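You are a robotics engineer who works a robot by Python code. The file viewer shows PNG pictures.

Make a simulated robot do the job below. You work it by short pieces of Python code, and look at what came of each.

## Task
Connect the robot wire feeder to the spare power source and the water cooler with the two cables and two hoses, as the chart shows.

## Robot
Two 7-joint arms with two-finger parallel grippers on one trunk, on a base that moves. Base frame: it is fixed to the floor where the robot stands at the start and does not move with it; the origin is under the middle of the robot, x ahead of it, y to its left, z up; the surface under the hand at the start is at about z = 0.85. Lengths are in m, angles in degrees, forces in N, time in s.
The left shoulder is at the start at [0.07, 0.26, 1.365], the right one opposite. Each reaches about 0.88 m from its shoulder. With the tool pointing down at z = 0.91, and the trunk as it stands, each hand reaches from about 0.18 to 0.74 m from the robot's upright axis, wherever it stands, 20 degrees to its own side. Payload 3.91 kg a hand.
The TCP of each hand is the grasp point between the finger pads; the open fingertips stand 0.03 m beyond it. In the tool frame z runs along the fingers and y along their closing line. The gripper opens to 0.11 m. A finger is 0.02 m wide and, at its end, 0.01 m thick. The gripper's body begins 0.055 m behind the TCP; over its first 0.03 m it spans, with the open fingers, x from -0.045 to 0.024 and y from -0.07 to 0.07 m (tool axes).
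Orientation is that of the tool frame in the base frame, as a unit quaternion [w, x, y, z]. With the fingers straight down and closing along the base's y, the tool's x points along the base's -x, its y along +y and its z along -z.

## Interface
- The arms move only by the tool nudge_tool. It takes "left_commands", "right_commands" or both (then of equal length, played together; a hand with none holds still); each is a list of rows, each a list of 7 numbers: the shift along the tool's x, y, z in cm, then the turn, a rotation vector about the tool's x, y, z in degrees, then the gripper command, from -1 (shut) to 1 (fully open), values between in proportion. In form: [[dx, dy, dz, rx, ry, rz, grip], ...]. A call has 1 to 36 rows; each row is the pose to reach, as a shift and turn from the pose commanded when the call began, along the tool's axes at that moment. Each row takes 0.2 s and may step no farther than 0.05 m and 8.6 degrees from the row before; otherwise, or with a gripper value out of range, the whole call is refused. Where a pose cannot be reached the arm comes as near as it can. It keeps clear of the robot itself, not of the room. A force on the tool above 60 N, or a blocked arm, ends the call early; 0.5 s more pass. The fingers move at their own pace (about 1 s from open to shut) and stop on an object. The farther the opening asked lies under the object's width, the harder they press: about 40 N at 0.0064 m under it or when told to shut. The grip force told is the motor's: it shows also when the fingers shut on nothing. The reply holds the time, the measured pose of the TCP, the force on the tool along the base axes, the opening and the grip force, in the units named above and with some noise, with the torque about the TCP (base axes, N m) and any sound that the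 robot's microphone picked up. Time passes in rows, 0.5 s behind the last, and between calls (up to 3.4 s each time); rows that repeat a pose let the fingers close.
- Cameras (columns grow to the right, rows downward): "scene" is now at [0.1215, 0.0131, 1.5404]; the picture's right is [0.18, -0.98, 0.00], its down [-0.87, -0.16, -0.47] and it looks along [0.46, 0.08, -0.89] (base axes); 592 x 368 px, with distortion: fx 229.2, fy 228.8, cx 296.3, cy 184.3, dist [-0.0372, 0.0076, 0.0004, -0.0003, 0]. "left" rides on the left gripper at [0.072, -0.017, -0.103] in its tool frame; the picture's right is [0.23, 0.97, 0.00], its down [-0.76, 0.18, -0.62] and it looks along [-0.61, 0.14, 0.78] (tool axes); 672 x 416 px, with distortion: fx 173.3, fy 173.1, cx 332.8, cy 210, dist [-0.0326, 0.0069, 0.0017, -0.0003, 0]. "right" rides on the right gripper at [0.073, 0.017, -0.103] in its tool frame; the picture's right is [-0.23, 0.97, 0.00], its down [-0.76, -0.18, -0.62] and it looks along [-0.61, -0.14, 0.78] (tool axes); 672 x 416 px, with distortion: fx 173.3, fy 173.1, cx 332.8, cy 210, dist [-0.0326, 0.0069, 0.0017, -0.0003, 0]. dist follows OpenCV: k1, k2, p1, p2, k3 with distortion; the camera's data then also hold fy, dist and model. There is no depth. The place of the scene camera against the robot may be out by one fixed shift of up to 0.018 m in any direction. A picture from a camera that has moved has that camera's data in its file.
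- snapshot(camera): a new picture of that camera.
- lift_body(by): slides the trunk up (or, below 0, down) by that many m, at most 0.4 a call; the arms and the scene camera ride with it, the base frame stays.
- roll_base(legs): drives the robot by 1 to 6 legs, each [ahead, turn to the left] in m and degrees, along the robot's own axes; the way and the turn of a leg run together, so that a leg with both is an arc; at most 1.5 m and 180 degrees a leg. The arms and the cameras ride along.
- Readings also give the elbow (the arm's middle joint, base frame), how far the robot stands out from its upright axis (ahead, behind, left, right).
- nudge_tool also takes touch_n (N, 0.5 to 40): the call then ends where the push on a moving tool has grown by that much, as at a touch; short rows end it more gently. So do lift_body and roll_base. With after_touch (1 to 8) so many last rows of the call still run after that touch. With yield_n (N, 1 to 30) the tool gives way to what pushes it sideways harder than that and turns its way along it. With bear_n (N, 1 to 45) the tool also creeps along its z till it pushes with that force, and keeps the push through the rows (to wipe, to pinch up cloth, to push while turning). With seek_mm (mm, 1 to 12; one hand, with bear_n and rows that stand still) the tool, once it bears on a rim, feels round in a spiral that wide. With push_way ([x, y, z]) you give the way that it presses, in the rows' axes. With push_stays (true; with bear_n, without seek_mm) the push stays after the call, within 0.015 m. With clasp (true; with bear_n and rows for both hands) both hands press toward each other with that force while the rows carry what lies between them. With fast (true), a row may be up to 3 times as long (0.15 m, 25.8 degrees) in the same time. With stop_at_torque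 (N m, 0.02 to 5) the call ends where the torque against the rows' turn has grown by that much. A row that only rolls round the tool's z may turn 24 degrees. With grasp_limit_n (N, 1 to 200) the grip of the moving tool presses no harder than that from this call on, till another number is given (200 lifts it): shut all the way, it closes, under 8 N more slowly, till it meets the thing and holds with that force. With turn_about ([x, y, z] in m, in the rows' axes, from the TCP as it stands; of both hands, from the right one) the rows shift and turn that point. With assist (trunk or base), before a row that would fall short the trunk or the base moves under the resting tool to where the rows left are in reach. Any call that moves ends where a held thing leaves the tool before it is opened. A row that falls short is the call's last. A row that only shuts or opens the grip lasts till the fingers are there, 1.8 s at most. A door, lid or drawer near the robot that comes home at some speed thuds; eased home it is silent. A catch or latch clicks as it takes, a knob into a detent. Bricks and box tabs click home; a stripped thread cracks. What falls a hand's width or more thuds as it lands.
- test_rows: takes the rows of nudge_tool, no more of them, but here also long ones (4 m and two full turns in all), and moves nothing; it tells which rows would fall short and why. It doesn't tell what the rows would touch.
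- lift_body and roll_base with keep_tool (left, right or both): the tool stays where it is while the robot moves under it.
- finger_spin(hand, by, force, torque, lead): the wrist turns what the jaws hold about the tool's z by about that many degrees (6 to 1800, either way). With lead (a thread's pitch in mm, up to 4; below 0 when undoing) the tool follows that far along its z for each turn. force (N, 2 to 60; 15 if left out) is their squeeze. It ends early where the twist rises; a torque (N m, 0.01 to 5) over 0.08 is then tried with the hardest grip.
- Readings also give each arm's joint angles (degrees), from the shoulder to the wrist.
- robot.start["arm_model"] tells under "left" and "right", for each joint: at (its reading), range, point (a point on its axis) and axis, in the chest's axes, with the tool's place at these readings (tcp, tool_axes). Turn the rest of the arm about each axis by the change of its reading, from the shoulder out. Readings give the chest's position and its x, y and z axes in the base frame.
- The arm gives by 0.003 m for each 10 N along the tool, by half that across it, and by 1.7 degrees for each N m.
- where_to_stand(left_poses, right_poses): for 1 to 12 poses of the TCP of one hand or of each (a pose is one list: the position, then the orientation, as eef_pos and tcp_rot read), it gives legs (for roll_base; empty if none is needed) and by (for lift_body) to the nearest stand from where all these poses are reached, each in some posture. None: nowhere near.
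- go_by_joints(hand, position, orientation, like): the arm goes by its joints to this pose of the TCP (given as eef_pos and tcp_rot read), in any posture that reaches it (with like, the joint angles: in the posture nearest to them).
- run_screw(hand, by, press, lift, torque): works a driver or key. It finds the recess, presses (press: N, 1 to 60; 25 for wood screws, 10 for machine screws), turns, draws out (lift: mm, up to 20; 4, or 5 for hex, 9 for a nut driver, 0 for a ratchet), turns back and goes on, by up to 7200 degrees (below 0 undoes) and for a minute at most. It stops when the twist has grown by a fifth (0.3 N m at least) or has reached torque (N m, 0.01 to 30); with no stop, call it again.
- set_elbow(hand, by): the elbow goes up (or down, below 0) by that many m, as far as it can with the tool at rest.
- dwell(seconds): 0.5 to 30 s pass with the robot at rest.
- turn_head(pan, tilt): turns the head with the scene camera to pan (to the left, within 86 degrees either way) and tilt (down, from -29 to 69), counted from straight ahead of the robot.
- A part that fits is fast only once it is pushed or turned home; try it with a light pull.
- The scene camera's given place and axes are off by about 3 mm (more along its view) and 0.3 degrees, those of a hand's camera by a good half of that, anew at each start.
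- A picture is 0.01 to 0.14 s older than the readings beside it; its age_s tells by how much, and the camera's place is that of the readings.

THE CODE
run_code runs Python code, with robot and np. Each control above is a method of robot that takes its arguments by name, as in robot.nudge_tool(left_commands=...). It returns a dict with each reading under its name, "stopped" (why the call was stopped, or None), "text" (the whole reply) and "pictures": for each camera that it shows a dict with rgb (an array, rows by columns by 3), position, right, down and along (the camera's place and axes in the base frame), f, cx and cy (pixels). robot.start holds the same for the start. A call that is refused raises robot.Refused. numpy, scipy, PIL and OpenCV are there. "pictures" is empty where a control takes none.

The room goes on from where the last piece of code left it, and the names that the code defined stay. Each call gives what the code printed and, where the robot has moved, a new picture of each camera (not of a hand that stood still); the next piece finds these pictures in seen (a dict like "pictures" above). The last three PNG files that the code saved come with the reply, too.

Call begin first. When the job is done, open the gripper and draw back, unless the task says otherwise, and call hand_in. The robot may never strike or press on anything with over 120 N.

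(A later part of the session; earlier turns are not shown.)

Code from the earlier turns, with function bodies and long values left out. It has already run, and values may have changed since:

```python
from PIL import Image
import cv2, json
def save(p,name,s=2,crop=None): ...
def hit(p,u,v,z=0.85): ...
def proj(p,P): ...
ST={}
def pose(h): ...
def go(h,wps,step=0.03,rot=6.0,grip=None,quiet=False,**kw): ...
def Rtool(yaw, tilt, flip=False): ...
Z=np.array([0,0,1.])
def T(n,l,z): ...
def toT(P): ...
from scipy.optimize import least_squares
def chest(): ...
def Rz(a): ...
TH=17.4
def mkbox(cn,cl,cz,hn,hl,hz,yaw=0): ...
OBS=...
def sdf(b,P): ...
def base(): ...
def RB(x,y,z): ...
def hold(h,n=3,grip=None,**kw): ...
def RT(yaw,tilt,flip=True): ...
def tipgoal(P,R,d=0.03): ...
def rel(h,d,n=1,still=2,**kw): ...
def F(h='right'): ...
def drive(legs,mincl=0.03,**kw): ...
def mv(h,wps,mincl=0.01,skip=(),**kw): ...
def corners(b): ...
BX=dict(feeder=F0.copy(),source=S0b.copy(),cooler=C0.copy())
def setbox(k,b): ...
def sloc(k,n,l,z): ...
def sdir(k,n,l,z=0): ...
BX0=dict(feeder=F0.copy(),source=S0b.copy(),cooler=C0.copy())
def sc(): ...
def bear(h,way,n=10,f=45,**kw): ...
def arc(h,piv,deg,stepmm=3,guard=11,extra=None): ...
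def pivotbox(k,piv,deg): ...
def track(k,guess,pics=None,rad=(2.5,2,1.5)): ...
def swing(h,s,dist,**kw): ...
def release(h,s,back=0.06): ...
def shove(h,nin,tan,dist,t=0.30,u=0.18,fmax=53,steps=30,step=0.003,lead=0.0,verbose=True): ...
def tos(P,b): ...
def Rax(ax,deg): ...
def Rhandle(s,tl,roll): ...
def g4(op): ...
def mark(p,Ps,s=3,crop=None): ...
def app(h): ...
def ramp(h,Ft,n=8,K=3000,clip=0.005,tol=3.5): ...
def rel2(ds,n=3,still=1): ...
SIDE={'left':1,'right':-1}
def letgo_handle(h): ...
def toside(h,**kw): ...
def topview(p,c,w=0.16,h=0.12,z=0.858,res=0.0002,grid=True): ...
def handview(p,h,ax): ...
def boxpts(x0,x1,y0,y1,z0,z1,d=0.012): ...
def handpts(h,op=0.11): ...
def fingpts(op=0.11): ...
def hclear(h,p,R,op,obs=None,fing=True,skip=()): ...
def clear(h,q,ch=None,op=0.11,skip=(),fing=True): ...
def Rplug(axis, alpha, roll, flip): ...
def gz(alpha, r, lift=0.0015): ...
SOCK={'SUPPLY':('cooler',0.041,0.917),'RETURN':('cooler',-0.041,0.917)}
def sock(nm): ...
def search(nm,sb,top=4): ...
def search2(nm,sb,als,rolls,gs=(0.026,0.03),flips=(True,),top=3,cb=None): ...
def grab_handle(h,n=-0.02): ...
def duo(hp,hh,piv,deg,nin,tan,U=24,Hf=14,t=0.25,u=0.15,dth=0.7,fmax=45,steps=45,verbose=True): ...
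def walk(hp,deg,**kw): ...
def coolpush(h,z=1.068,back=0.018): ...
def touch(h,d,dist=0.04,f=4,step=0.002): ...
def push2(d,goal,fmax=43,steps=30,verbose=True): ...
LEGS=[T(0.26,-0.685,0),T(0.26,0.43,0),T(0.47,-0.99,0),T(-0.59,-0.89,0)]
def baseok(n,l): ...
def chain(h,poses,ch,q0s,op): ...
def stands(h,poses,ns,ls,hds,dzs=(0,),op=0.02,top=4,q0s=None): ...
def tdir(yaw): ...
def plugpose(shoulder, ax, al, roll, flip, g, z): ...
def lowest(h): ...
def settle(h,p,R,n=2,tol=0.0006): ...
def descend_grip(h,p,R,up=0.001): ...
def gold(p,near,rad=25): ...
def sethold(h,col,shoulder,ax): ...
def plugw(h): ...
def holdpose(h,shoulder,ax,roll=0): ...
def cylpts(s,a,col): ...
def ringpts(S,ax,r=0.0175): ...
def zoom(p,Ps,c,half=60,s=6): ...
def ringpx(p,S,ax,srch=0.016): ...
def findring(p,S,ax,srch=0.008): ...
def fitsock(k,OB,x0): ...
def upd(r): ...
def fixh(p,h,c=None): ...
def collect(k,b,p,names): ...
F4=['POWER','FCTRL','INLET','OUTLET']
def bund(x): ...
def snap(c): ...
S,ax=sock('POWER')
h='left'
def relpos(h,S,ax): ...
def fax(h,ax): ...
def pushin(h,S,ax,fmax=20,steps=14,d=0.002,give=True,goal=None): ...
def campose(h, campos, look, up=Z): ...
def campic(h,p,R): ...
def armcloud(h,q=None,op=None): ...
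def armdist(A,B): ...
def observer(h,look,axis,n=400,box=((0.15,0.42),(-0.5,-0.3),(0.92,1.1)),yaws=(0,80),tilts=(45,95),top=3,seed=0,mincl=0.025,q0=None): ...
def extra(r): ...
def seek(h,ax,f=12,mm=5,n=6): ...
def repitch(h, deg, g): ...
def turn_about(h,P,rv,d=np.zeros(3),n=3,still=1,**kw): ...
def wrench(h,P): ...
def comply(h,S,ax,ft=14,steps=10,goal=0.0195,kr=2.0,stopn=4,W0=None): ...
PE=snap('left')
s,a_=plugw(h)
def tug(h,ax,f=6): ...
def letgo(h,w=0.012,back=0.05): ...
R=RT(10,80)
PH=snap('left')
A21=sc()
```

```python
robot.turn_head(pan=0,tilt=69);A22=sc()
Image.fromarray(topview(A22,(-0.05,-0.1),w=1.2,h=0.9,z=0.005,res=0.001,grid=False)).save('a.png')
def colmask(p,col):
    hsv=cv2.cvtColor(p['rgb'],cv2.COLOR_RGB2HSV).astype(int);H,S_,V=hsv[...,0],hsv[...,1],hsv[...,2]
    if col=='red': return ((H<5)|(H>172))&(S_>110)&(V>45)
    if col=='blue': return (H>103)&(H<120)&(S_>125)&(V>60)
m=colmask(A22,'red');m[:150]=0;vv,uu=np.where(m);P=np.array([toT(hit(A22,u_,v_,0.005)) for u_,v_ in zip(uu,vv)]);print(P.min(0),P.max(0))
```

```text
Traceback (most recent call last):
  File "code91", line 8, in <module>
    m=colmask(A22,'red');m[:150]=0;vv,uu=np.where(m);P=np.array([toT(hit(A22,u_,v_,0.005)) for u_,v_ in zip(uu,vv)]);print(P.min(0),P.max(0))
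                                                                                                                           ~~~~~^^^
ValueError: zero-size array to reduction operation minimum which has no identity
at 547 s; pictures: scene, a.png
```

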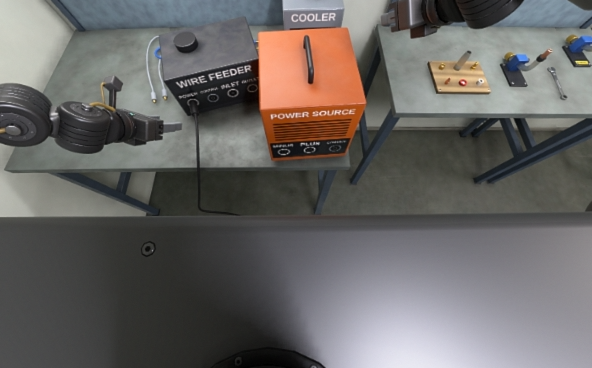

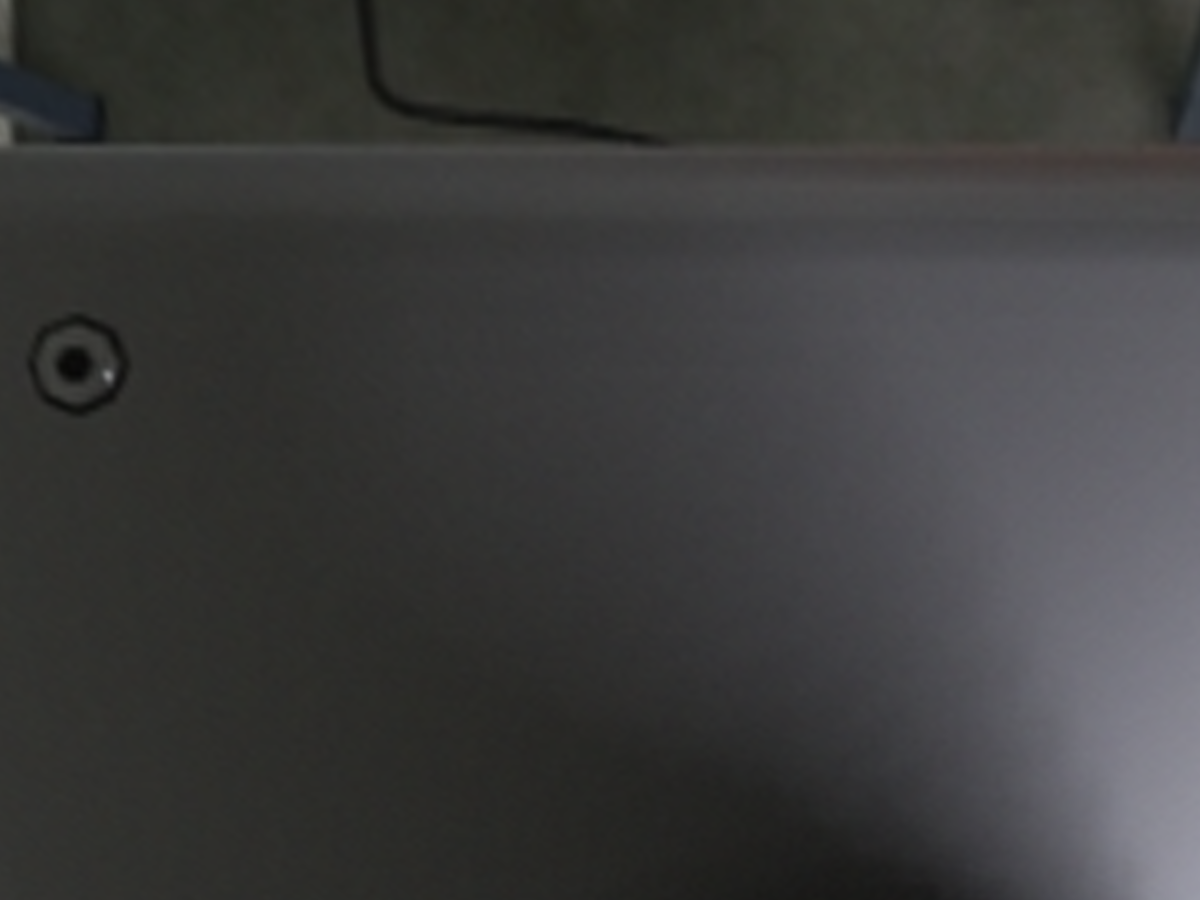

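```python
robot.turn_head(pan=0,tilt=50);A22=sc()
r=mv('left',[(T(0.20,-0.12,1.03),RT(-60,20))])
PI=snap('left')
Image.fromarray(np.hstack([topview(A22,(-0.05,-0.0),w=0.8,h=0.9,z=0.005,res=0.001,grid=False),topview(PI,(-0.05,-0.0),w=0.8,h=0.9,z=0.005,res=0.001,grid=False)])).save('a.png')
```

```text
sim ((0.139, 'fing-feeder'), 6, np.float64(0.0), array([ 114.,   72., -141.,  117.,  -42.,    1., -110.]))
left [ 0.2006 -0.121   1.0314] F [0.168  1.2049 0.    ] J [104.0, 74.9, -125.1, 117.0, -50.3, 0.5, -110.7]
at 551 s; pictures: scene, left, a.png
```

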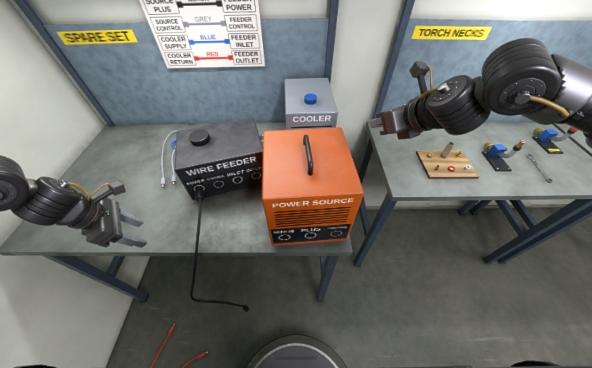

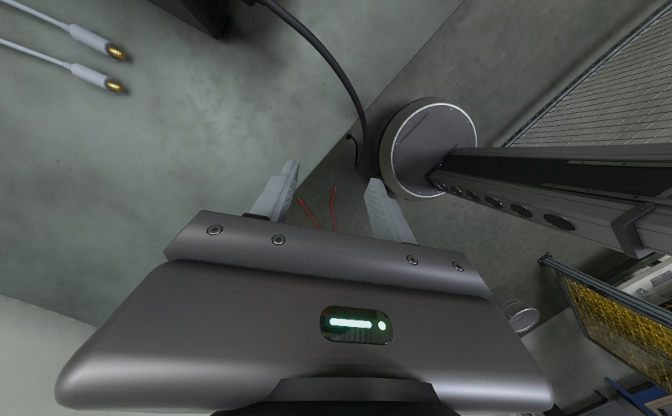

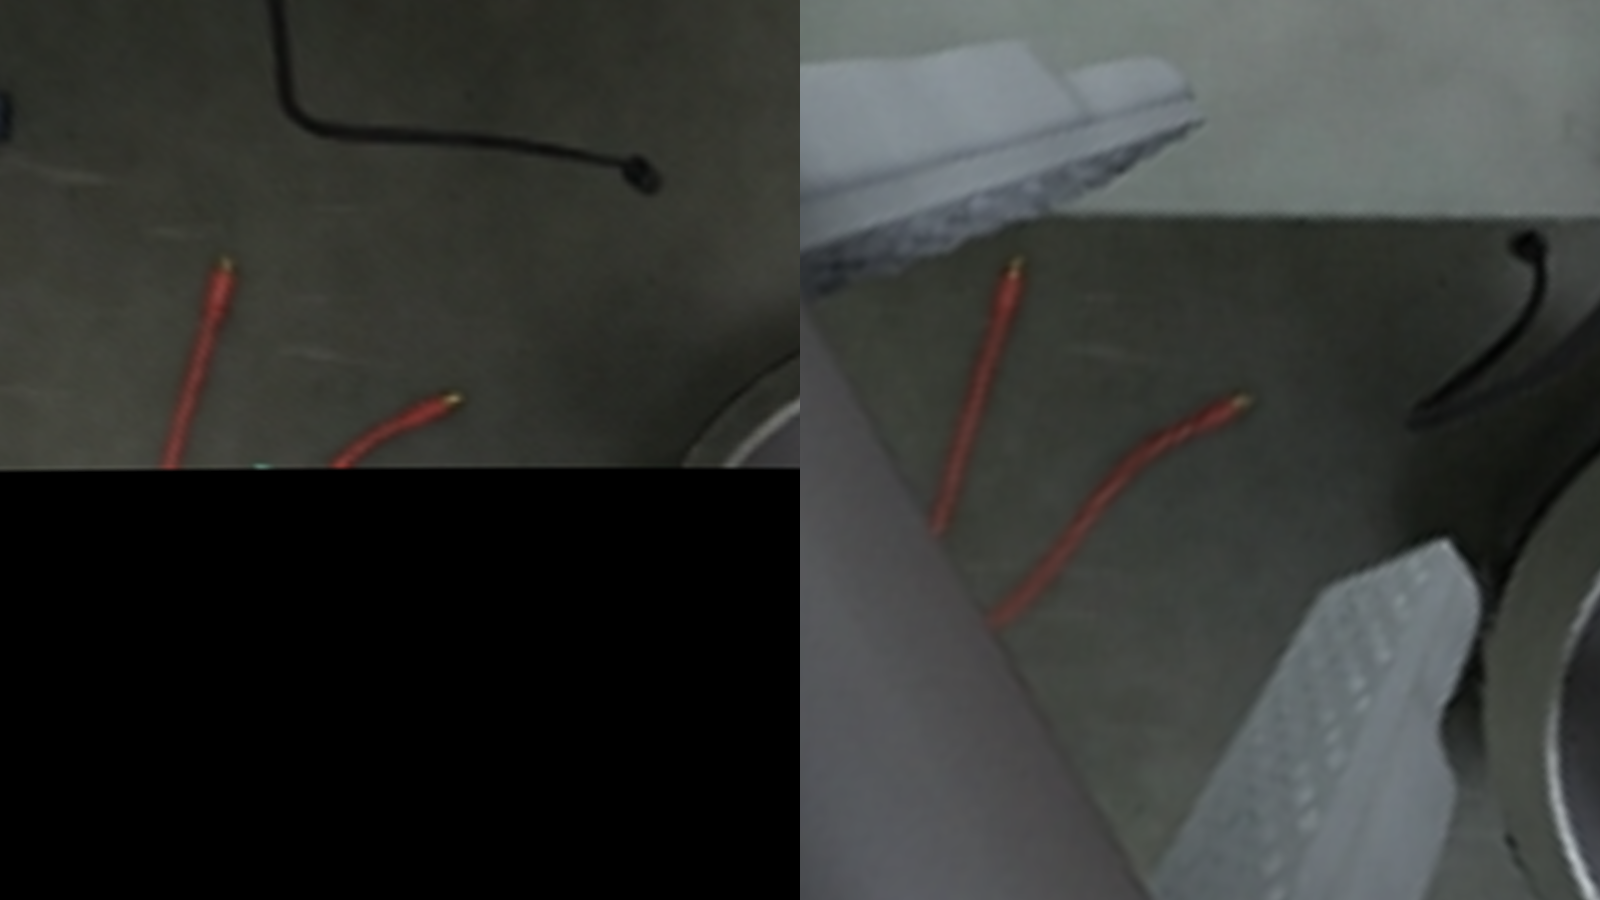

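```python
h='left';R=RT(-5,58);P=sloc('feeder',-BX['feeder'][3],0.118,1.005);nin=sdir('feeder',1,0);tan=sdir('feeder',0,1)
p=tipgoal(P-nin*0.025,R)
r=mv(h,[(T(0.30,-0.18,1.06),RT(-20,45)),(p,R)],grip=-1)
if r:
    touch(h,nin,0.035)
    d=shove(h,nin,tan,0.02,t=0.25,u=0.1,fmax=46,steps=25,lead=0.7)
    piv=sloc('feeder',0.087,-0.127,0);ang=-np.degrees(np.linalg.norm(d[:2])/0.315);print(ang)
    track('feeder',pivotbox('feeder',piv,ang),[sc(),snap('right')])
```

```text
NOT MOVED ((0.008, 'fing-feeder'), 22, np.float64(0.0), array([  78.,   58., -119.,  110.,    9.,  -45.,  -84.])) every row is in reach
at 551 s; pictures: scene
```

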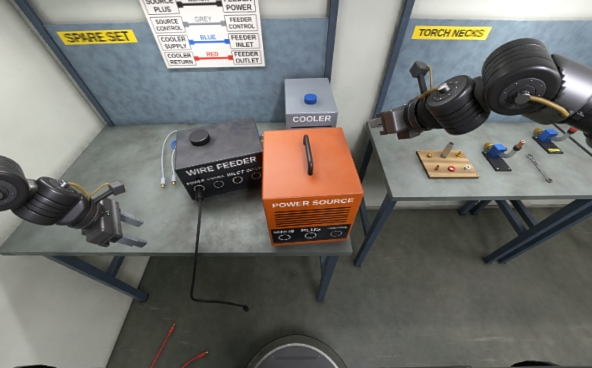

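```python
hold(h,5,grip=-1)
r=mv(h,[(T(0.30,-0.18,1.06),RT(-20,45)),(p,R)],grip=-1)
if r:
    touch(h,nin,0.035)
    d=shove(h,nin,tan,0.02,t=0.25,u=0.1,fmax=46,steps=25,lead=0.7)
    piv=sloc('feeder',0.087,-0.127,0);ang=-np.degrees(np.linalg.norm(d[:2])/0.315);print(ang)
    track('feeder',pivotbox('feeder',piv,ang),[sc(),snap('right')])
```

```text
sim ((0.016, 'fing-feeder'), 22, np.float64(0.0), array([  78.,   58., -119.,  110.,    9.,  -46.,  -84.]))
left [ 0.3814 -0.1922  1.0192] F [ 1.4797  0.3746 -0.8   ] J [77.1, 59.1, -116.2, 110.3, 6.4, -45.4, -83.9]
left touch [ 0.4215 -0.1898  1.0039] went 0.0156
0 d [ 0.0002  0.0001 -0.0001] f [12.   1.8  0.6] 12.2 off 0.0068 1.3471 [77.4, 58.2, -115.2, 106.9, 4.3, -42.7, -82.5]
1 d [0.0004 0.0003 0.0001] f [22.7  3.  -1.1] 22.9 off 0.0137 1.3473 [77.5, 58.2, -115.0, 106.3, 3.4, -41.6, -82.0]
2 d [0.001  0.0001 0.0017] f [35.4  2.7  1.8] 35.6 off 0.0203 1.3465 [77.8, 58.2, -114.8, 105.8, 2.1, -40.5, -81.3]
3 d [0.0052 0.0048 0.0015] f [32.5  2.1  0.6] 32.6 off 0.0198 1.3475 [77.9, 58.3, -114.6, 104.9, 1.6, -39.8, -81.0]
4 d [0.0093 0.008  0.0019] f [33.   2.6  2.4] 33.2 off 0.0198 1.3475 [78.1, 58.5, -114.5, 104.0, 1.3, -38.4, -81.0]
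5 d [0.0132 0.0113 0.0023] f [32.4  5.3  2.3] 32.9 off 0.0201 1.3476 [78.2, 58.8, -114.3, 103.3, 1.1, -37.2, -81.0]
6 d [0.0176 0.0134 0.0025] f [33.   6.6  2.8] 33.8 off 0.02 1.3475 [78.2, 59.0, -114.2, 102.6, 0.8, -36.3, -81.0]
7 d [0.0237 0.0175 0.0025] f [32.4  8.3  2.1] 33.5 off 0.0177 1.3476 [78.3, 59.1, -114.0, 101.7, 0.6, -35.1, -81.0]
reached
-5.356662054192777
[ 0.5742 -0.2632 11.4273  0.1072  0.1476  1.0248] n 139 med 0.38
feeder from start [ 0.011   0.0066 -5.5687]
at 568 s; pictures: scene, right, left
```

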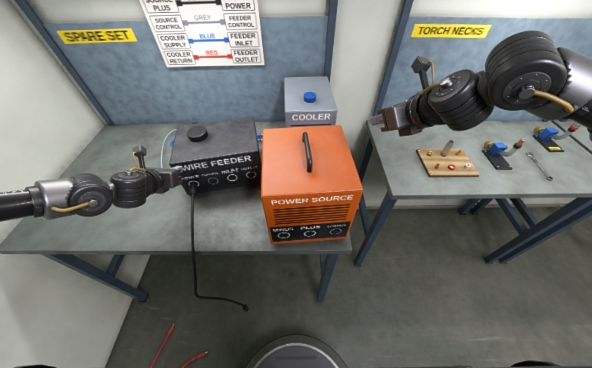

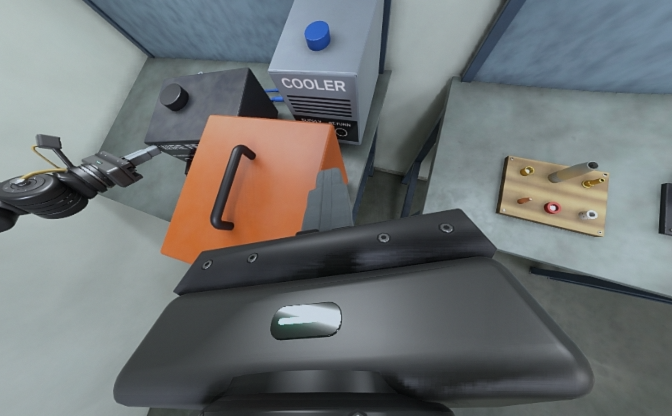

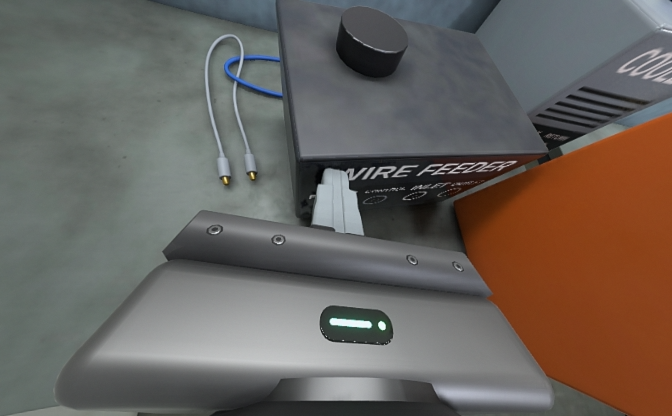

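```python
piv=sloc('feeder',0.087,-0.127,0)
d=shove(h,sdir('feeder',1,0),sdir('feeder',0,1),0.024,t=0.2,u=0.1,fmax=46,steps=25,lead=0.7,verbose=False)
ang=-np.degrees(np.linalg.norm(d[:2])/0.315);print(ang,F(h))
r=rel(h,-sdir('feeder',1,0)*0.05,n=10)
track('feeder',pivotbox('feeder',piv,ang*0.93),[sc(),snap('right')])
r=mv(h,[(T(0.31,-0.19,1.02),RT(-15,60))],grip=g4(0.06))
def ringfit(k,pics,names,free=(0,1,2),srch=0.010):
    OB=[]
    for p in pics:
        for nm in names:
            S_,ax_=sock(nm);u_,v_=proj(p,S_)[0]
            if not(10<u_<660 and 8<v_<205): continue
            Sr,v=findring(p,S_,ax_,srch)
            if v>4.5 and abs(findring.r-0.017)<0.0016: OB.append((nm,p,proj(p,Sr)[0]))
    b=BX[k].copy();free=list(free)
    def f(x):
        bb=b.copy();bb[free]=x
        return np.r_[np.concatenate([proj(p,T(bb[0],bb[1],SOCK[nm][2])+Rz(TH+bb[2])@np.array([-bb[3],SOCK[nm][1],0]))[0]-uv for nm,p,uv in OB]),(x-b[free])/np.array([.02,.02,4])[free]]
    s=least_squares(f,b[free],x_scale=np.array([.01,.01,3])[free]);b[free]=s.x;setbox(k,b)
    print(k,b[:3],'from start',(b[:3]-BX0[k][:3]).round(4),[o[0] for o in OB],s.fun[:-len(free)].round(1))
for nm in F4: SOCK[nm]=('feeder',SOCK[nm][1],0.9165)
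BX0['feeder'][:3]=[0.5644,-0.2733,17.4];BX0['source'][:3]=[0.4605,-0.590,-0.6]
PJ=snap('left');ringfit('feeder',[PJ],F4[1:])
print({k:toT(v)[:2] for k,v in corners(BX['feeder']).items()})
```

```text
stopped in row 5 (left hand): the force on the tool passed its limit at 79 N (the readings are from after the stop); the commanded pose is now the measured one
-0.7130976617049418 [-9.4053 -4.5978  6.1   ]
[ 0.5769 -0.261  10.5008  0.1072  0.1476  1.0248] n 160 med 0.41
feeder from start [ 0.0137  0.0088 -6.4952]
sim ((0.055, 'fing-feeder'), 24, np.float64(0.0), array([  70.,   69., -117.,  120.,   20.,  -37., -103.]))
left [ 0.3073 -0.1892  1.022 ] F [0.1139 0.6979 0.2   ] J [70.4, 69.2, -117.4, 120.0, 20.5, -36.4, -103.6]
feeder [ 0.5753 -0.2589 10.2841] from start [ 0.0109  0.0144 -7.1159] ['FCTRL', 'INLET', 'OUTLET'] [ 0. -0. -0.  0.  0. -0.]
{'FL': array([ 0.4435, -0.1328]), 'FR': array([ 0.4962, -0.4232]), 'BR': array([ 0.7071, -0.3849]), 'BL': array([ 0.6544, -0.0946])}
at 575 s; hardest force stop 79 N; pictures: scene, right, left
```

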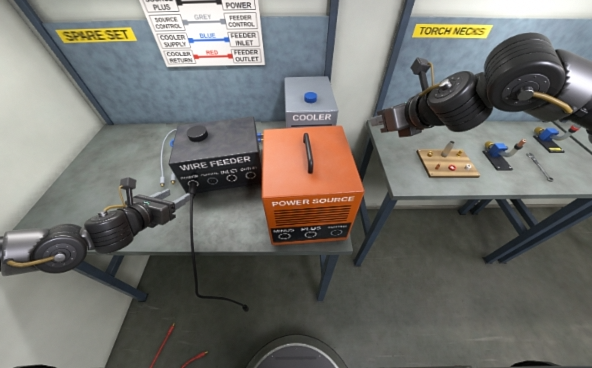

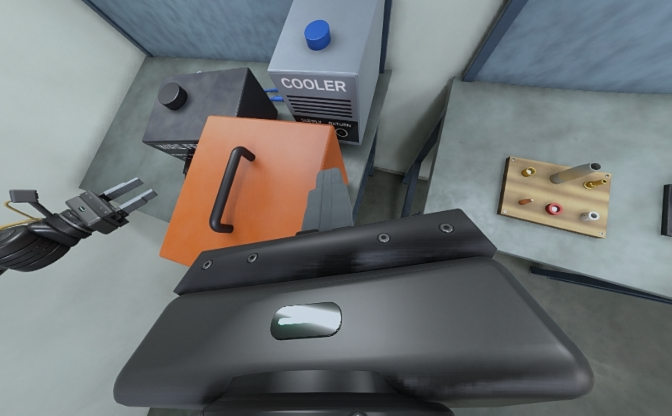

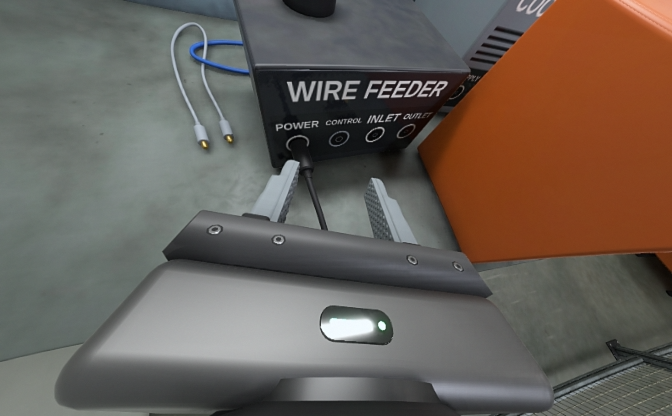

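```python
OBS['floor']=mkbox(0,0,-0.1,5,5,0.1);OBS['apron']=mkbox(0.566,-0.128,0.78,0.33,0.58,0.04)
OBS['legL']=mkbox(0.26,0.43,0.4,0.025,0.025,0.4);OBS['legR']=mkbox(0.26,-0.685,0.4,0.025,0.025,0.4)
al=35;zg=gz(al,0.008);print(zg)
pk=plugpose(T(-0.003,-0.043,0.008),tdir(-63),al,0,True,0.024,zg)
o=stands('left',[(pk[0]+Z*0.15,pk[1]),pk],(-0.55,-0.45),(-0.5,-0.42,-0.34),(20,40,60),(-0.8,),top=6)
```

```text
0.02906704055514763
(25, (-0.55, -0.42, 20, -0.8), (0.135, 'arm-floor'), [array([  80.,   31., -106.,   64.,  -42.,   26., -132.]), array([  64.,   16., -117.,   30.,  -26.,   41., -135.])])
(25, (-0.55, -0.34, 20, -0.8), (0.135, 'arm-floor'), [array([  77.,   28., -100.,   74.,  -44.,   15., -126.]), array([  64.,   17., -107.,   46.,  -31.,   24., -136.])])
(25, (-0.45, -0.42, 20, -0.8), (0.135, 'arm-floor'), [array([  74.,   47.,  -96.,   90.,  -46.,   13., -131.]), array([  60.,   36., -101.,   66.,  -33.,   18., -143.])])
(25, (-0.45, -0.34, 20, -0.8), (0.135, 'arm-floor'), [array([  71.,   42.,  -94.,   98.,  -45.,    2., -122.]), array([  58.,   33., -100.,   76.,  -32.,    7., -137.])])
(24, (-0.45, -0.5, 20, -0.8), (0.135, 'arm-floor'), [array([  77.,   49., -102.,   77.,  -46.,   24., -140.]), array([  62.,   36., -106.,   51.,  -33.,   33., -148.])])
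(24, (-0.45, -0.34, 40, -0.8), (0.135, 'arm-floor'), [array([  78.,   12., -103.,   74.,  -45.,   16., -128.]), array([  65.,    1., -114.,   46.,  -34.,   25., -140.])])
at 575 s; pictures: none, as the robot has not moved
```

```python
b,a=base()
r=drive([[-0.08,0]])
r=mv('right',[(T(0.20,-0.80,1.20),RT(25,45)),(RB(0.47,-0.30,1.05),Rtool(a+25,40,True))])
r=mv('left',[(RB(0.48,0.30,1.03),Rtool(a-60,35,True))])
r=drive([[0,-18],[-0.19,0],[0,43]])
A23=sc();Image.fromarray(topview(A23,(-0.05,-0.0),w=1.0,h=0.9,z=0.005,res=0.001,grid=False)).save('a.png')
c,Rch=chest()
for hh in SIDE: print(hh,[clear(hh,np.array(ST[hh+'_joint angles']),(c-Z*d,Rch),ST[hh+'_opening'])[0] for d in(0.1,0.2,0.3,0.4,0.5,0.6,0.7,0.78)])
```

```text
sim ((0.094, 'right', 'fing-source', array([-0.29, -0.54,  0.  ]), -1), array([-0.304, -0.538,  0.   ]), -0.5999999999999979)
base [-0.3053 -0.5349  0.    ] -0.7 None
sim ((0.086, 'fing-source'), 6, np.float64(0.0), array([ 66.,  69., -84., 133., -45., -37., -71.]))
right [ 0.1591 -0.8422  1.053 ] F [-0.0356  0.2208  0.1   ] J [67.0, 68.7, -84.1, 133.5, -45.1, -37.2, -70.3]
sim ((0.148, 'fing-table'), 24, np.float64(0.0), array([  94.,   64., -120.,  117.,  -31.,   -3., -104.]))
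left [ 0.1777 -0.239   1.0307] F [ 0.2265 -0.2806  0.1   ] J [93.8, 64.5, -119.4, 117.3, -31.4, -2.8, -103.6]
sim ((-0.015, 'right', 'arm-fence', array([-0.49, -0.47,  0.  ]), -19), array([-0.485, -0.474,  0.   ]), 24.299999999999997)
not driven
left [(0.049, 'fing-table'), (-0.011, 'fing-table'), (-0.0, 'hand-table'), (0.021, 'hand-apron'), (0.07, 'arm-table'), (0.108, 'arm-apron'), (0.18, 'arm-apron'), (0.219, 'fing-floor')]
right [(0.126, 'fing-source'), (0.097, 'fing-table'), (0.115, 'hand-table'), (0.126, 'fing-legR'), (0.126, 'fing-legR'), (0.126, 'fing-legR'), (0.126, 'fing-legR'), (0.126, 'fing-legR')]
at 581 s; pictures: scene, right, left, a.png
```

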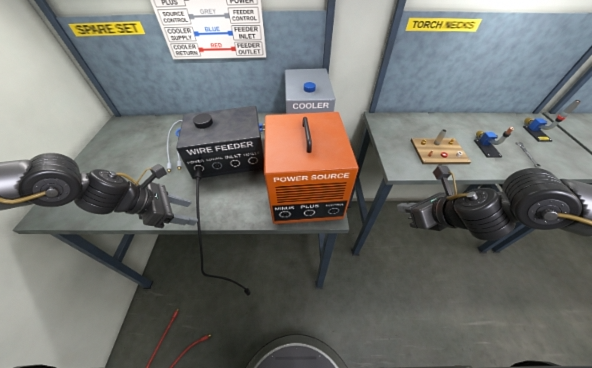

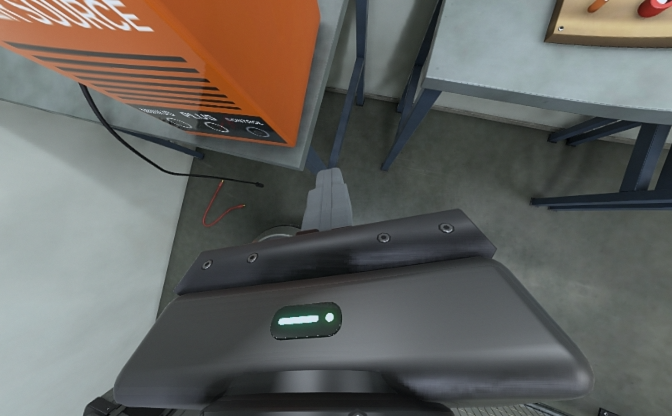

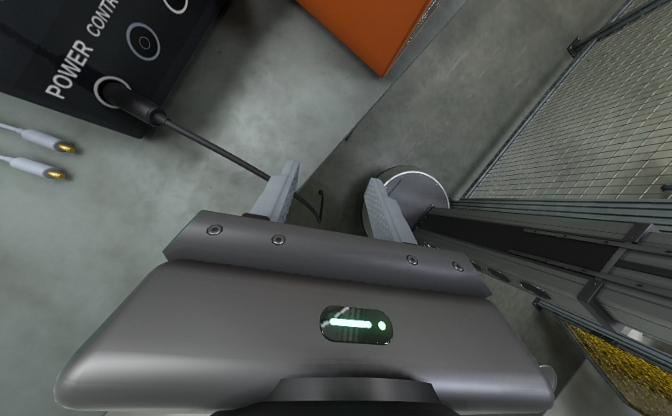

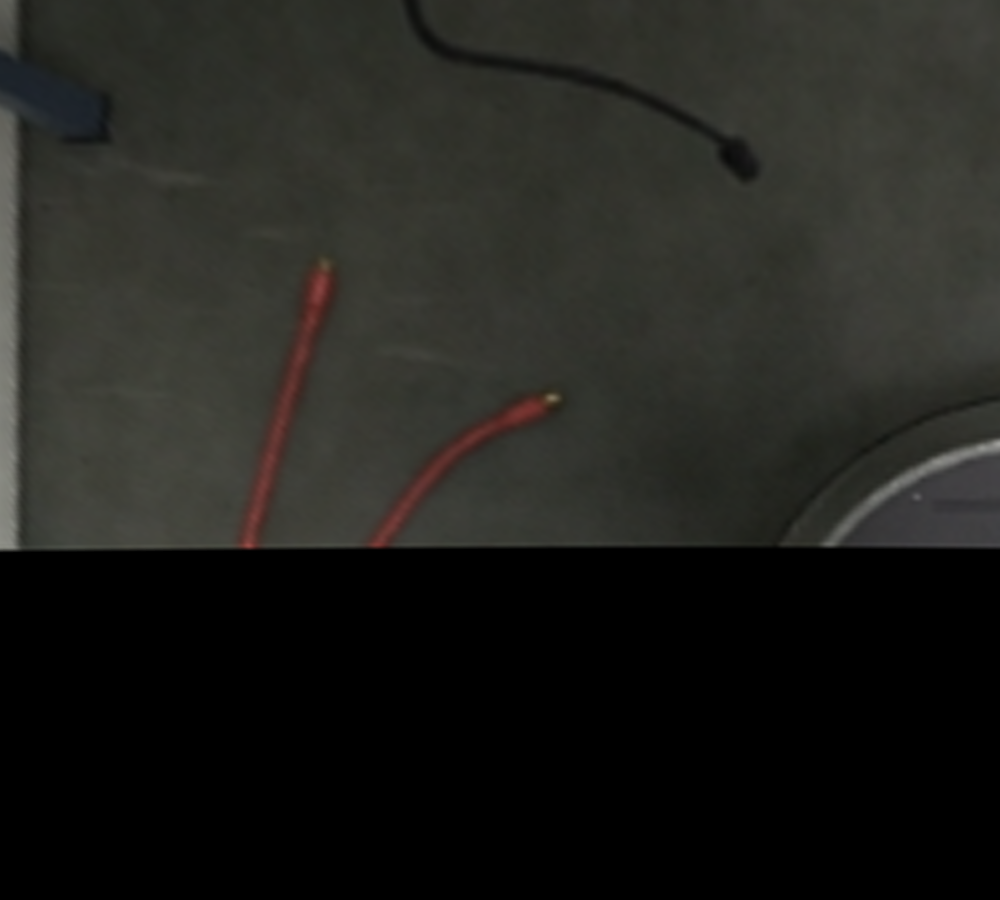

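```python
def plan_drive(n,l,hd,mincl=0.04,keepout=(),tries=60):
    b,a=base();n0,l0=toT(b)[:2];h0=a-TH
    cl={h:armcloud(h) for h in SIDE};P=np.vstack([cl[h][0] for h in SIDE]);rad=np.concatenate([cl[h][1] for h in SIDE]);Pl=(P-b)@Rz(a)
    obs=[v for k,v in OBS.items() if k!='floor']
    def check(legs):
        x=T(n0,l0,0);aa=a;w=9
        for d,t in legs:
            m=max(2,int(max(abs(d)/0.04,abs(t)/5)))
            for i in range(m):
                aa+=t/m;x=x+Rz(aa)@np.array([d/m,0,0]);tn,tl=toT(x)[:2]
                if not baseok(tn,tl) or any(np.linalg.norm(x-k[0])<0.3+k[1] for k in keepout): return -1
                W=Pl@Rz(aa).T+x;w=min(w,min((sdf(o,W)-rad).min() for o in obs))
                if w<mincl: return w
        return w
    c=[]
    for d0 in(0,-0.08,-0.16,-0.26,0.08,0.16):
        for d2 in(0,0.08,-0.08,0.16,-0.16,0.26):
            A=np.array([n0+d0*np.cos(np.radians(h0)),l0+d0*np.sin(np.radians(h0))]);B=np.array([n-d2*np.cos(np.radians(hd)),l-d2*np.sin(np.radians(hd))]);v=B-A;L=np.linalg.norm(v)
            for sg in(1,-1):
                th_=np.degrees(np.arctan2(sg*v[1],sg*v[0])) if L>0.008 else h0
                legs=[[d0,0],[0,th_-h0],[sg*L,0],[0,hd-th_],[d2,0]];legs=[g for g in legs if abs(g[0])>0.008 or abs(g[1])>0.5]
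                c.append((sum(abs(g[0])+abs(g[1])/200 for g in legs),legs))
    c.sort(key=lambda x:x[0])
    for cost,legs in c[:tries]:
        w=check(legs)
        if w>=mincl: print('route',np.round(legs,2).tolist(),'clear',round(w,3));return legs
    print('no route')
def goto(n,l,hd,**kw):
    legs=plan_drive(n,l,hd,**kw)
    if legs is None: return None
    r=upd(robot.roll_base(legs=[[float(x),float(y)] for x,y in legs]));b,a=base();print('base',toT(b),round(a-TH,1),r['stopped']);return r
r=goto(-0.48,-0.44,22,keepout=[(T(0,-0.04,0),0.03),(T(-0.2,0.15,0),0.08)])
if r:
    A23=sc();Image.fromarray(topview(A23,(-0.05,-0.0),w=1.0,h=0.9,z=0.005,res=0.001,grid=False)).save('a.png')
    c,Rch=chest()
    for hh in SIDE: print(hh,[clear(hh,np.array(ST[hh+'_joint angles']),(c-Z*d,Rch),ST[hh+'_opening'])[0] for d in(0.1,0.2,0.3,0.4,0.5,0.6,0.7,0.78)])
```

```text
route [[-0.26, 0.0], [0.0, 47.73], [0.13, 0.0], [0.0, -25.03]] clear 0.04
base [-0.5041 -0.5315  0.    ] -0.2 stopped in leg 1: the robot was blocked (the scanner: something stands in the base's way); the commanded pose is now the measured one
left [(0.196, 'fing-table'), (0.186, 'fing-table'), (0.194, 'hand-table'), (0.201, 'hand-table'), (0.232, 'hand-apron'), (0.279, 'hand-apron'), (0.299, 'fing-floor'), (0.219, 'fing-floor')]
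right [(0.049, 'arm-fence'), (0.049, 'arm-fence'), (0.049, 'arm-fence'), (0.049, 'arm-fence'), (0.049, 'arm-fence'), (0.049, 'arm-fence'), (0.049, 'arm-fence'), (0.049, 'arm-fence')]
at 587 s; pictures: scene, right, left, a.png
```

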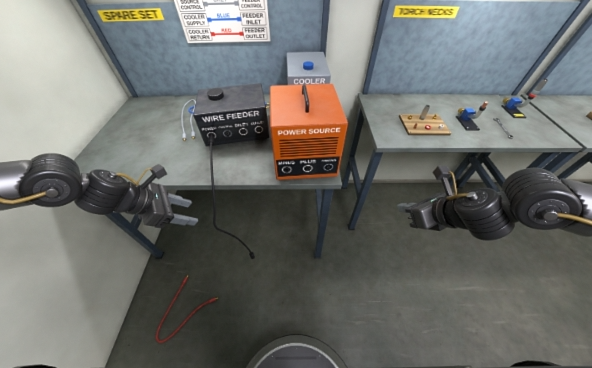

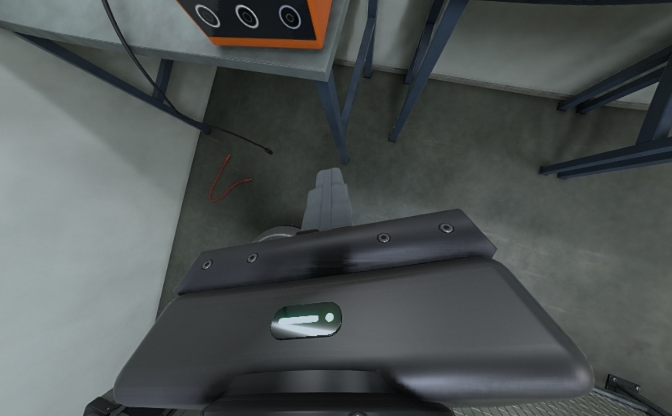

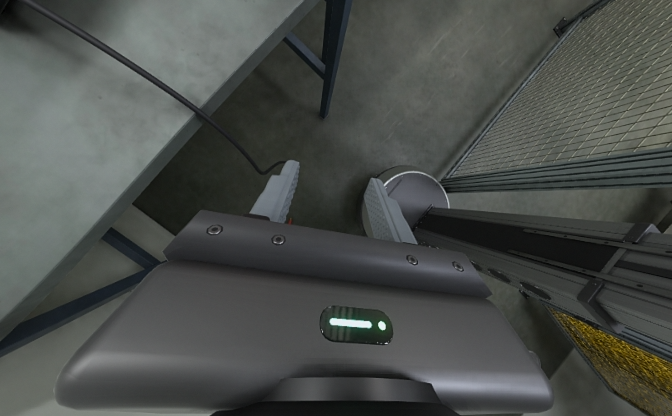

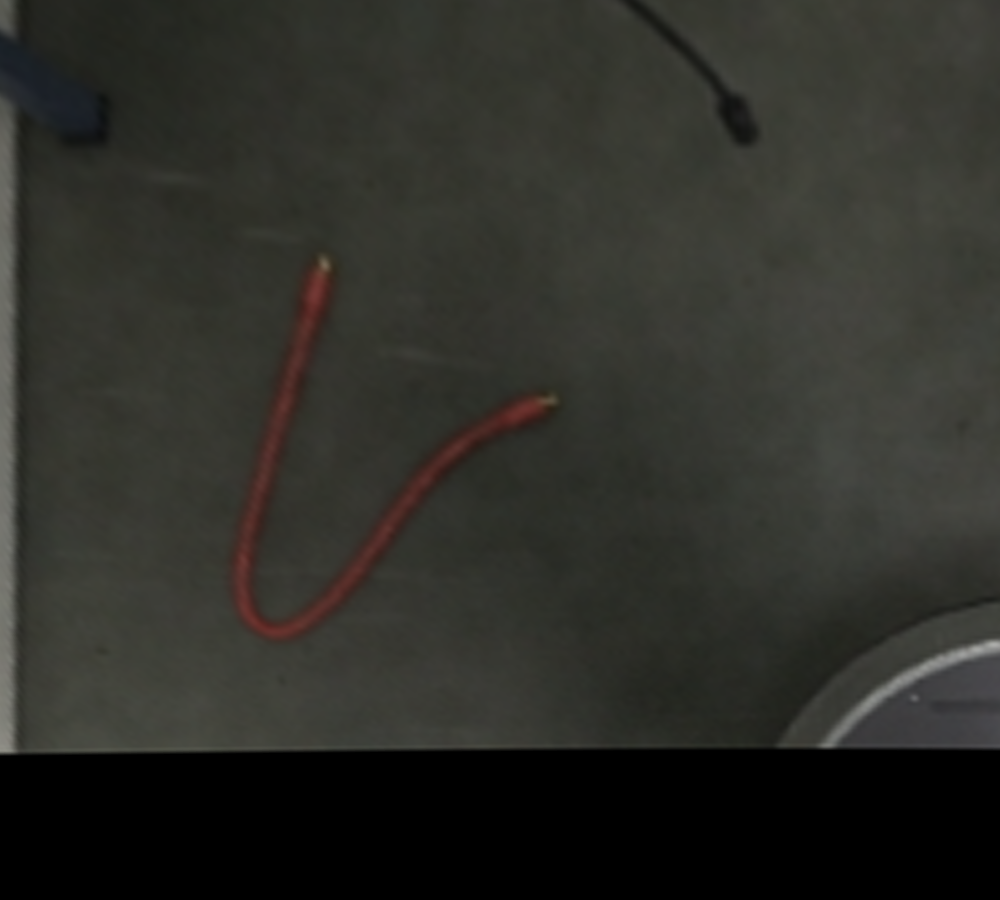

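```python
LEGS[3]=T(-0.59,-0.83,0)
r=drive([[0,52],[0.12,0],[0,-30]])
if r:
    c,Rch=chest()
    for hh in SIDE: print(hh,[clear(hh,np.array(ST[hh+'_joint angles']),(c-Z*d,Rch),ST[hh+'_opening'])[0] for d in(0.1,0.2,0.3,0.4,0.5,0.6,0.7,0.78)])
    print(ST['trunk travel left (down, up)'],toT(pose('right')[0]),toT(pose('left')[0]))
```

```text
sim ((0.069, 'right', 'arm-fence', array([-0.5 , -0.53,  0.  ]), 4), array([-0.43 , -0.437,  0.   ]), 21.79999999999999)
base [-0.4333 -0.44    0.    ] 21.1 None
left [(0.199, 'arm-lwall'), (0.199, 'arm-lwall'), (0.199, 'arm-lwall'), (0.199, 'arm-lwall'), (0.199, 'arm-lwall'), (0.199, 'arm-lwall'), (0.199, 'arm-lwall'), (0.199, 'arm-lwall')]
right [(0.098, 'fing-source'), (0.071, 'fing-table'), (0.071, 'hand-table'), (0.074, 'hand-table'), (0.107, 'hand-apron'), (0.111, 'hand-legR'), (0.111, 'hand-legR'), (0.111, 'hand-legR')]
[-0.86, 0.08] [ 0.1135 -0.5531  1.0531] [-0.0923  0.0141  1.0306]
at 593 s; pictures: scene, right, left
```

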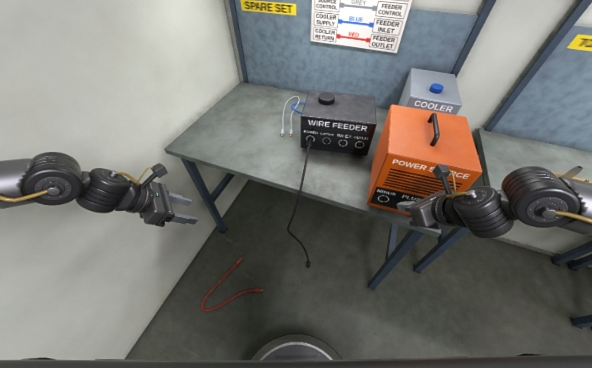

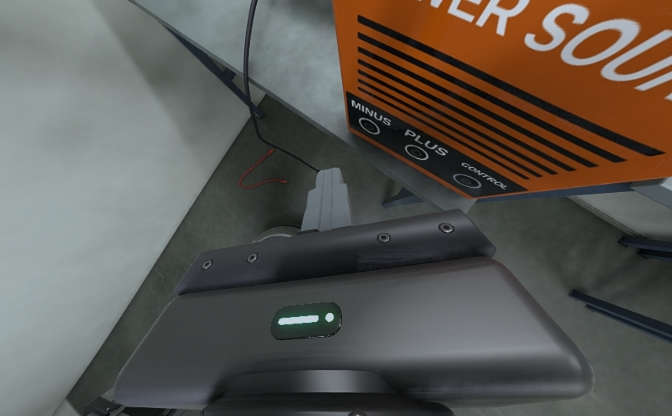

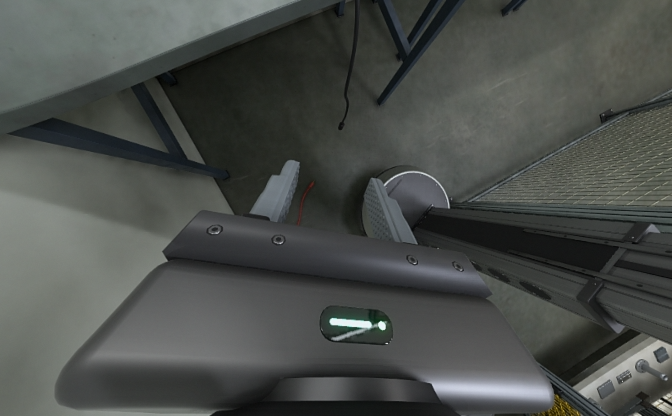

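```python
def lift(by,**kw):
    r=upd(robot.lift_body(by=float(by),**kw));print('chest',ST['chest position'],r['stopped']);return r
r=lift(-0.39)
if not r['stopped']: r=lift(-0.39)
if not r['stopped']:
    r=mv('left',[(pk[0]+Z*0.07,pk[1])],grip=g4(0.04))
    PA=snap('left')
    Image.fromarray(np.hstack([topview(PA,(-0.005,-0.03),z=0.008),cv2.resize(PA['rgb'][60:260,200:466],(800,600),interpolation=cv2.INTER_CUBIC)])).save('a.png')
```

```text
chest [-0.2784, -0.5476, 0.9617] None
chest [-0.2774, -0.5475, 0.5723] None
sim ((0.071, 'fing-floor'), 24, np.float64(0.0), array([  77.,   41., -123.,   81.,  -21.,   20., -129.]))
left [-0.0239 -0.0078  0.1005] F [-0.1851 -0.2564 -0.3   ] J [75.6, 41.4, -121.1, 80.9, -22.2, 19.0, -129.9]
at 606 s; pictures: scene, right, left, a.png
```

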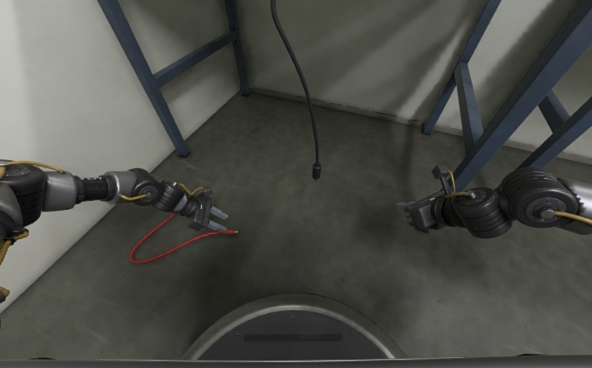

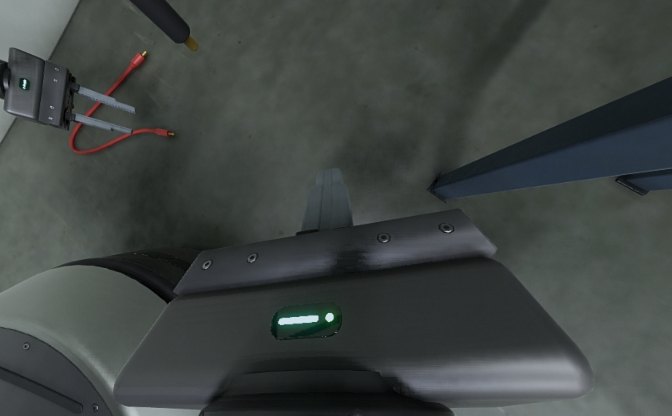

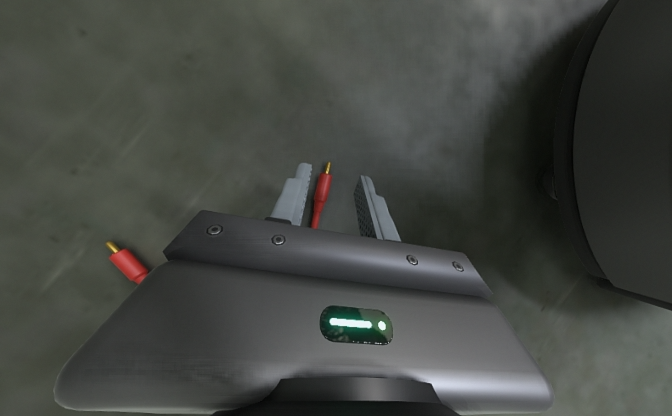

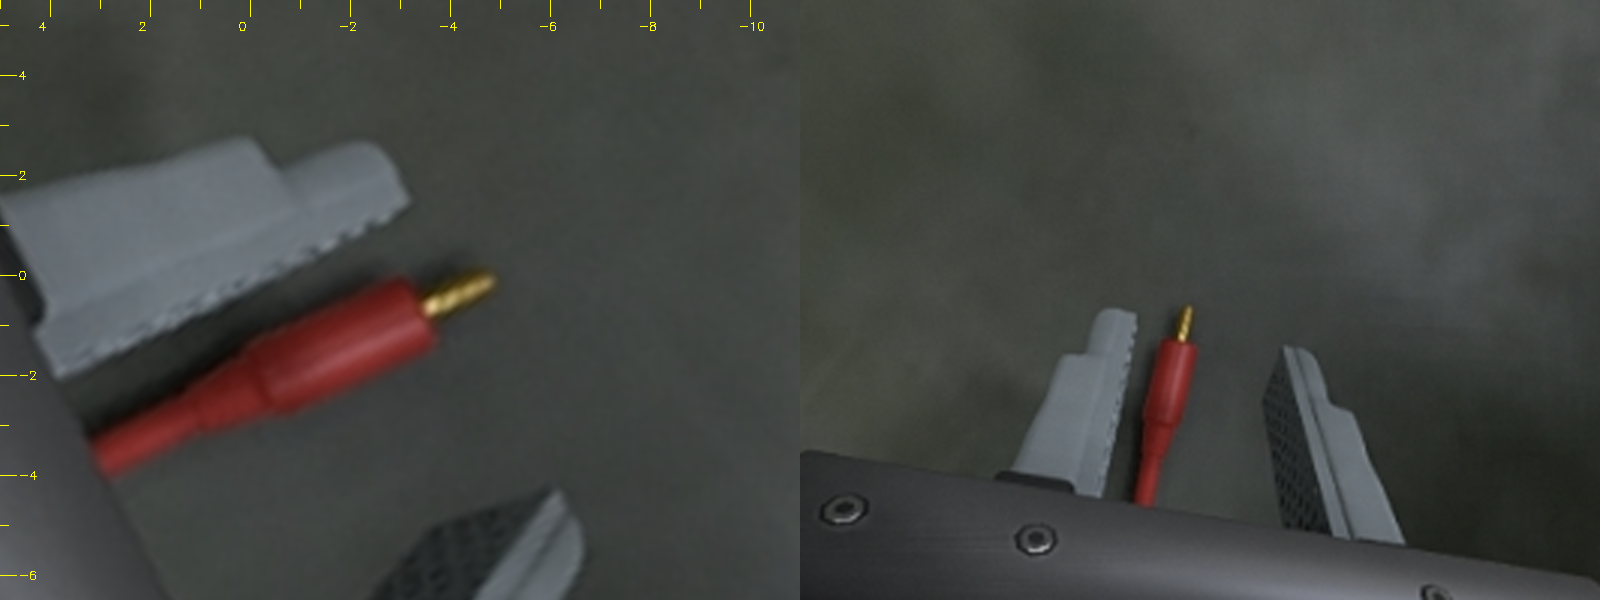

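```python
s0,a0=T(-0.007,-0.0345,0.008),tdir(-66);al=32;zg=gz(al,0.008)
pk=plugpose(s0,a0,al,0,True,0.018,zg)
descend_grip('left',*pk,up=0.0006)
sethold('left','red',s0,a0)
PB=snap('left');PBpose=pose('left');s,a_=plugw('left')
im1=zoom(PB,cylpts(s,a_,'red'),s,45,8)
r=go('left',[(pose('left')[0]+Z*0.16+tdir(114)*0.04,None)],step=0.015)
PC=snap('left');s,a_=plugw('left');Image.fromarray(np.hstack([im1,zoom(PC,cylpts(s,a_,'red'),s,45,8)])).save('a.png')
```

```text
err [-0.0002  0.0012  0.0004]
left touch [-0.0129 -0.0191  0.0056] went 0.0157
lowest 0.0001
grip 0.0143 39.9 [-0.1196 -0.3817  0.7   ] lowest -0.0
held [0.015  0.     0.0363] [0.8452 0.     0.5345] alpha 32.3
left p [-0.0436, 0.0202, 0.1922] F [0.8, -0.3, -0.3] T [-0.05, -0.05, 0.01] open 0.0143 39.7 J [89.0, 47.9, -122.4, 88.9, -33.4, 22.8, -131.5] elb [-0.3365, 0.0741, 0.5504]
  stopped: None | ["left joints allow a turn about the tool's z of: [50.0, -320.0]", 'stops so far: 5, the hardest at 80 N']
at 618 s; pictures: scene, left, a.png
```

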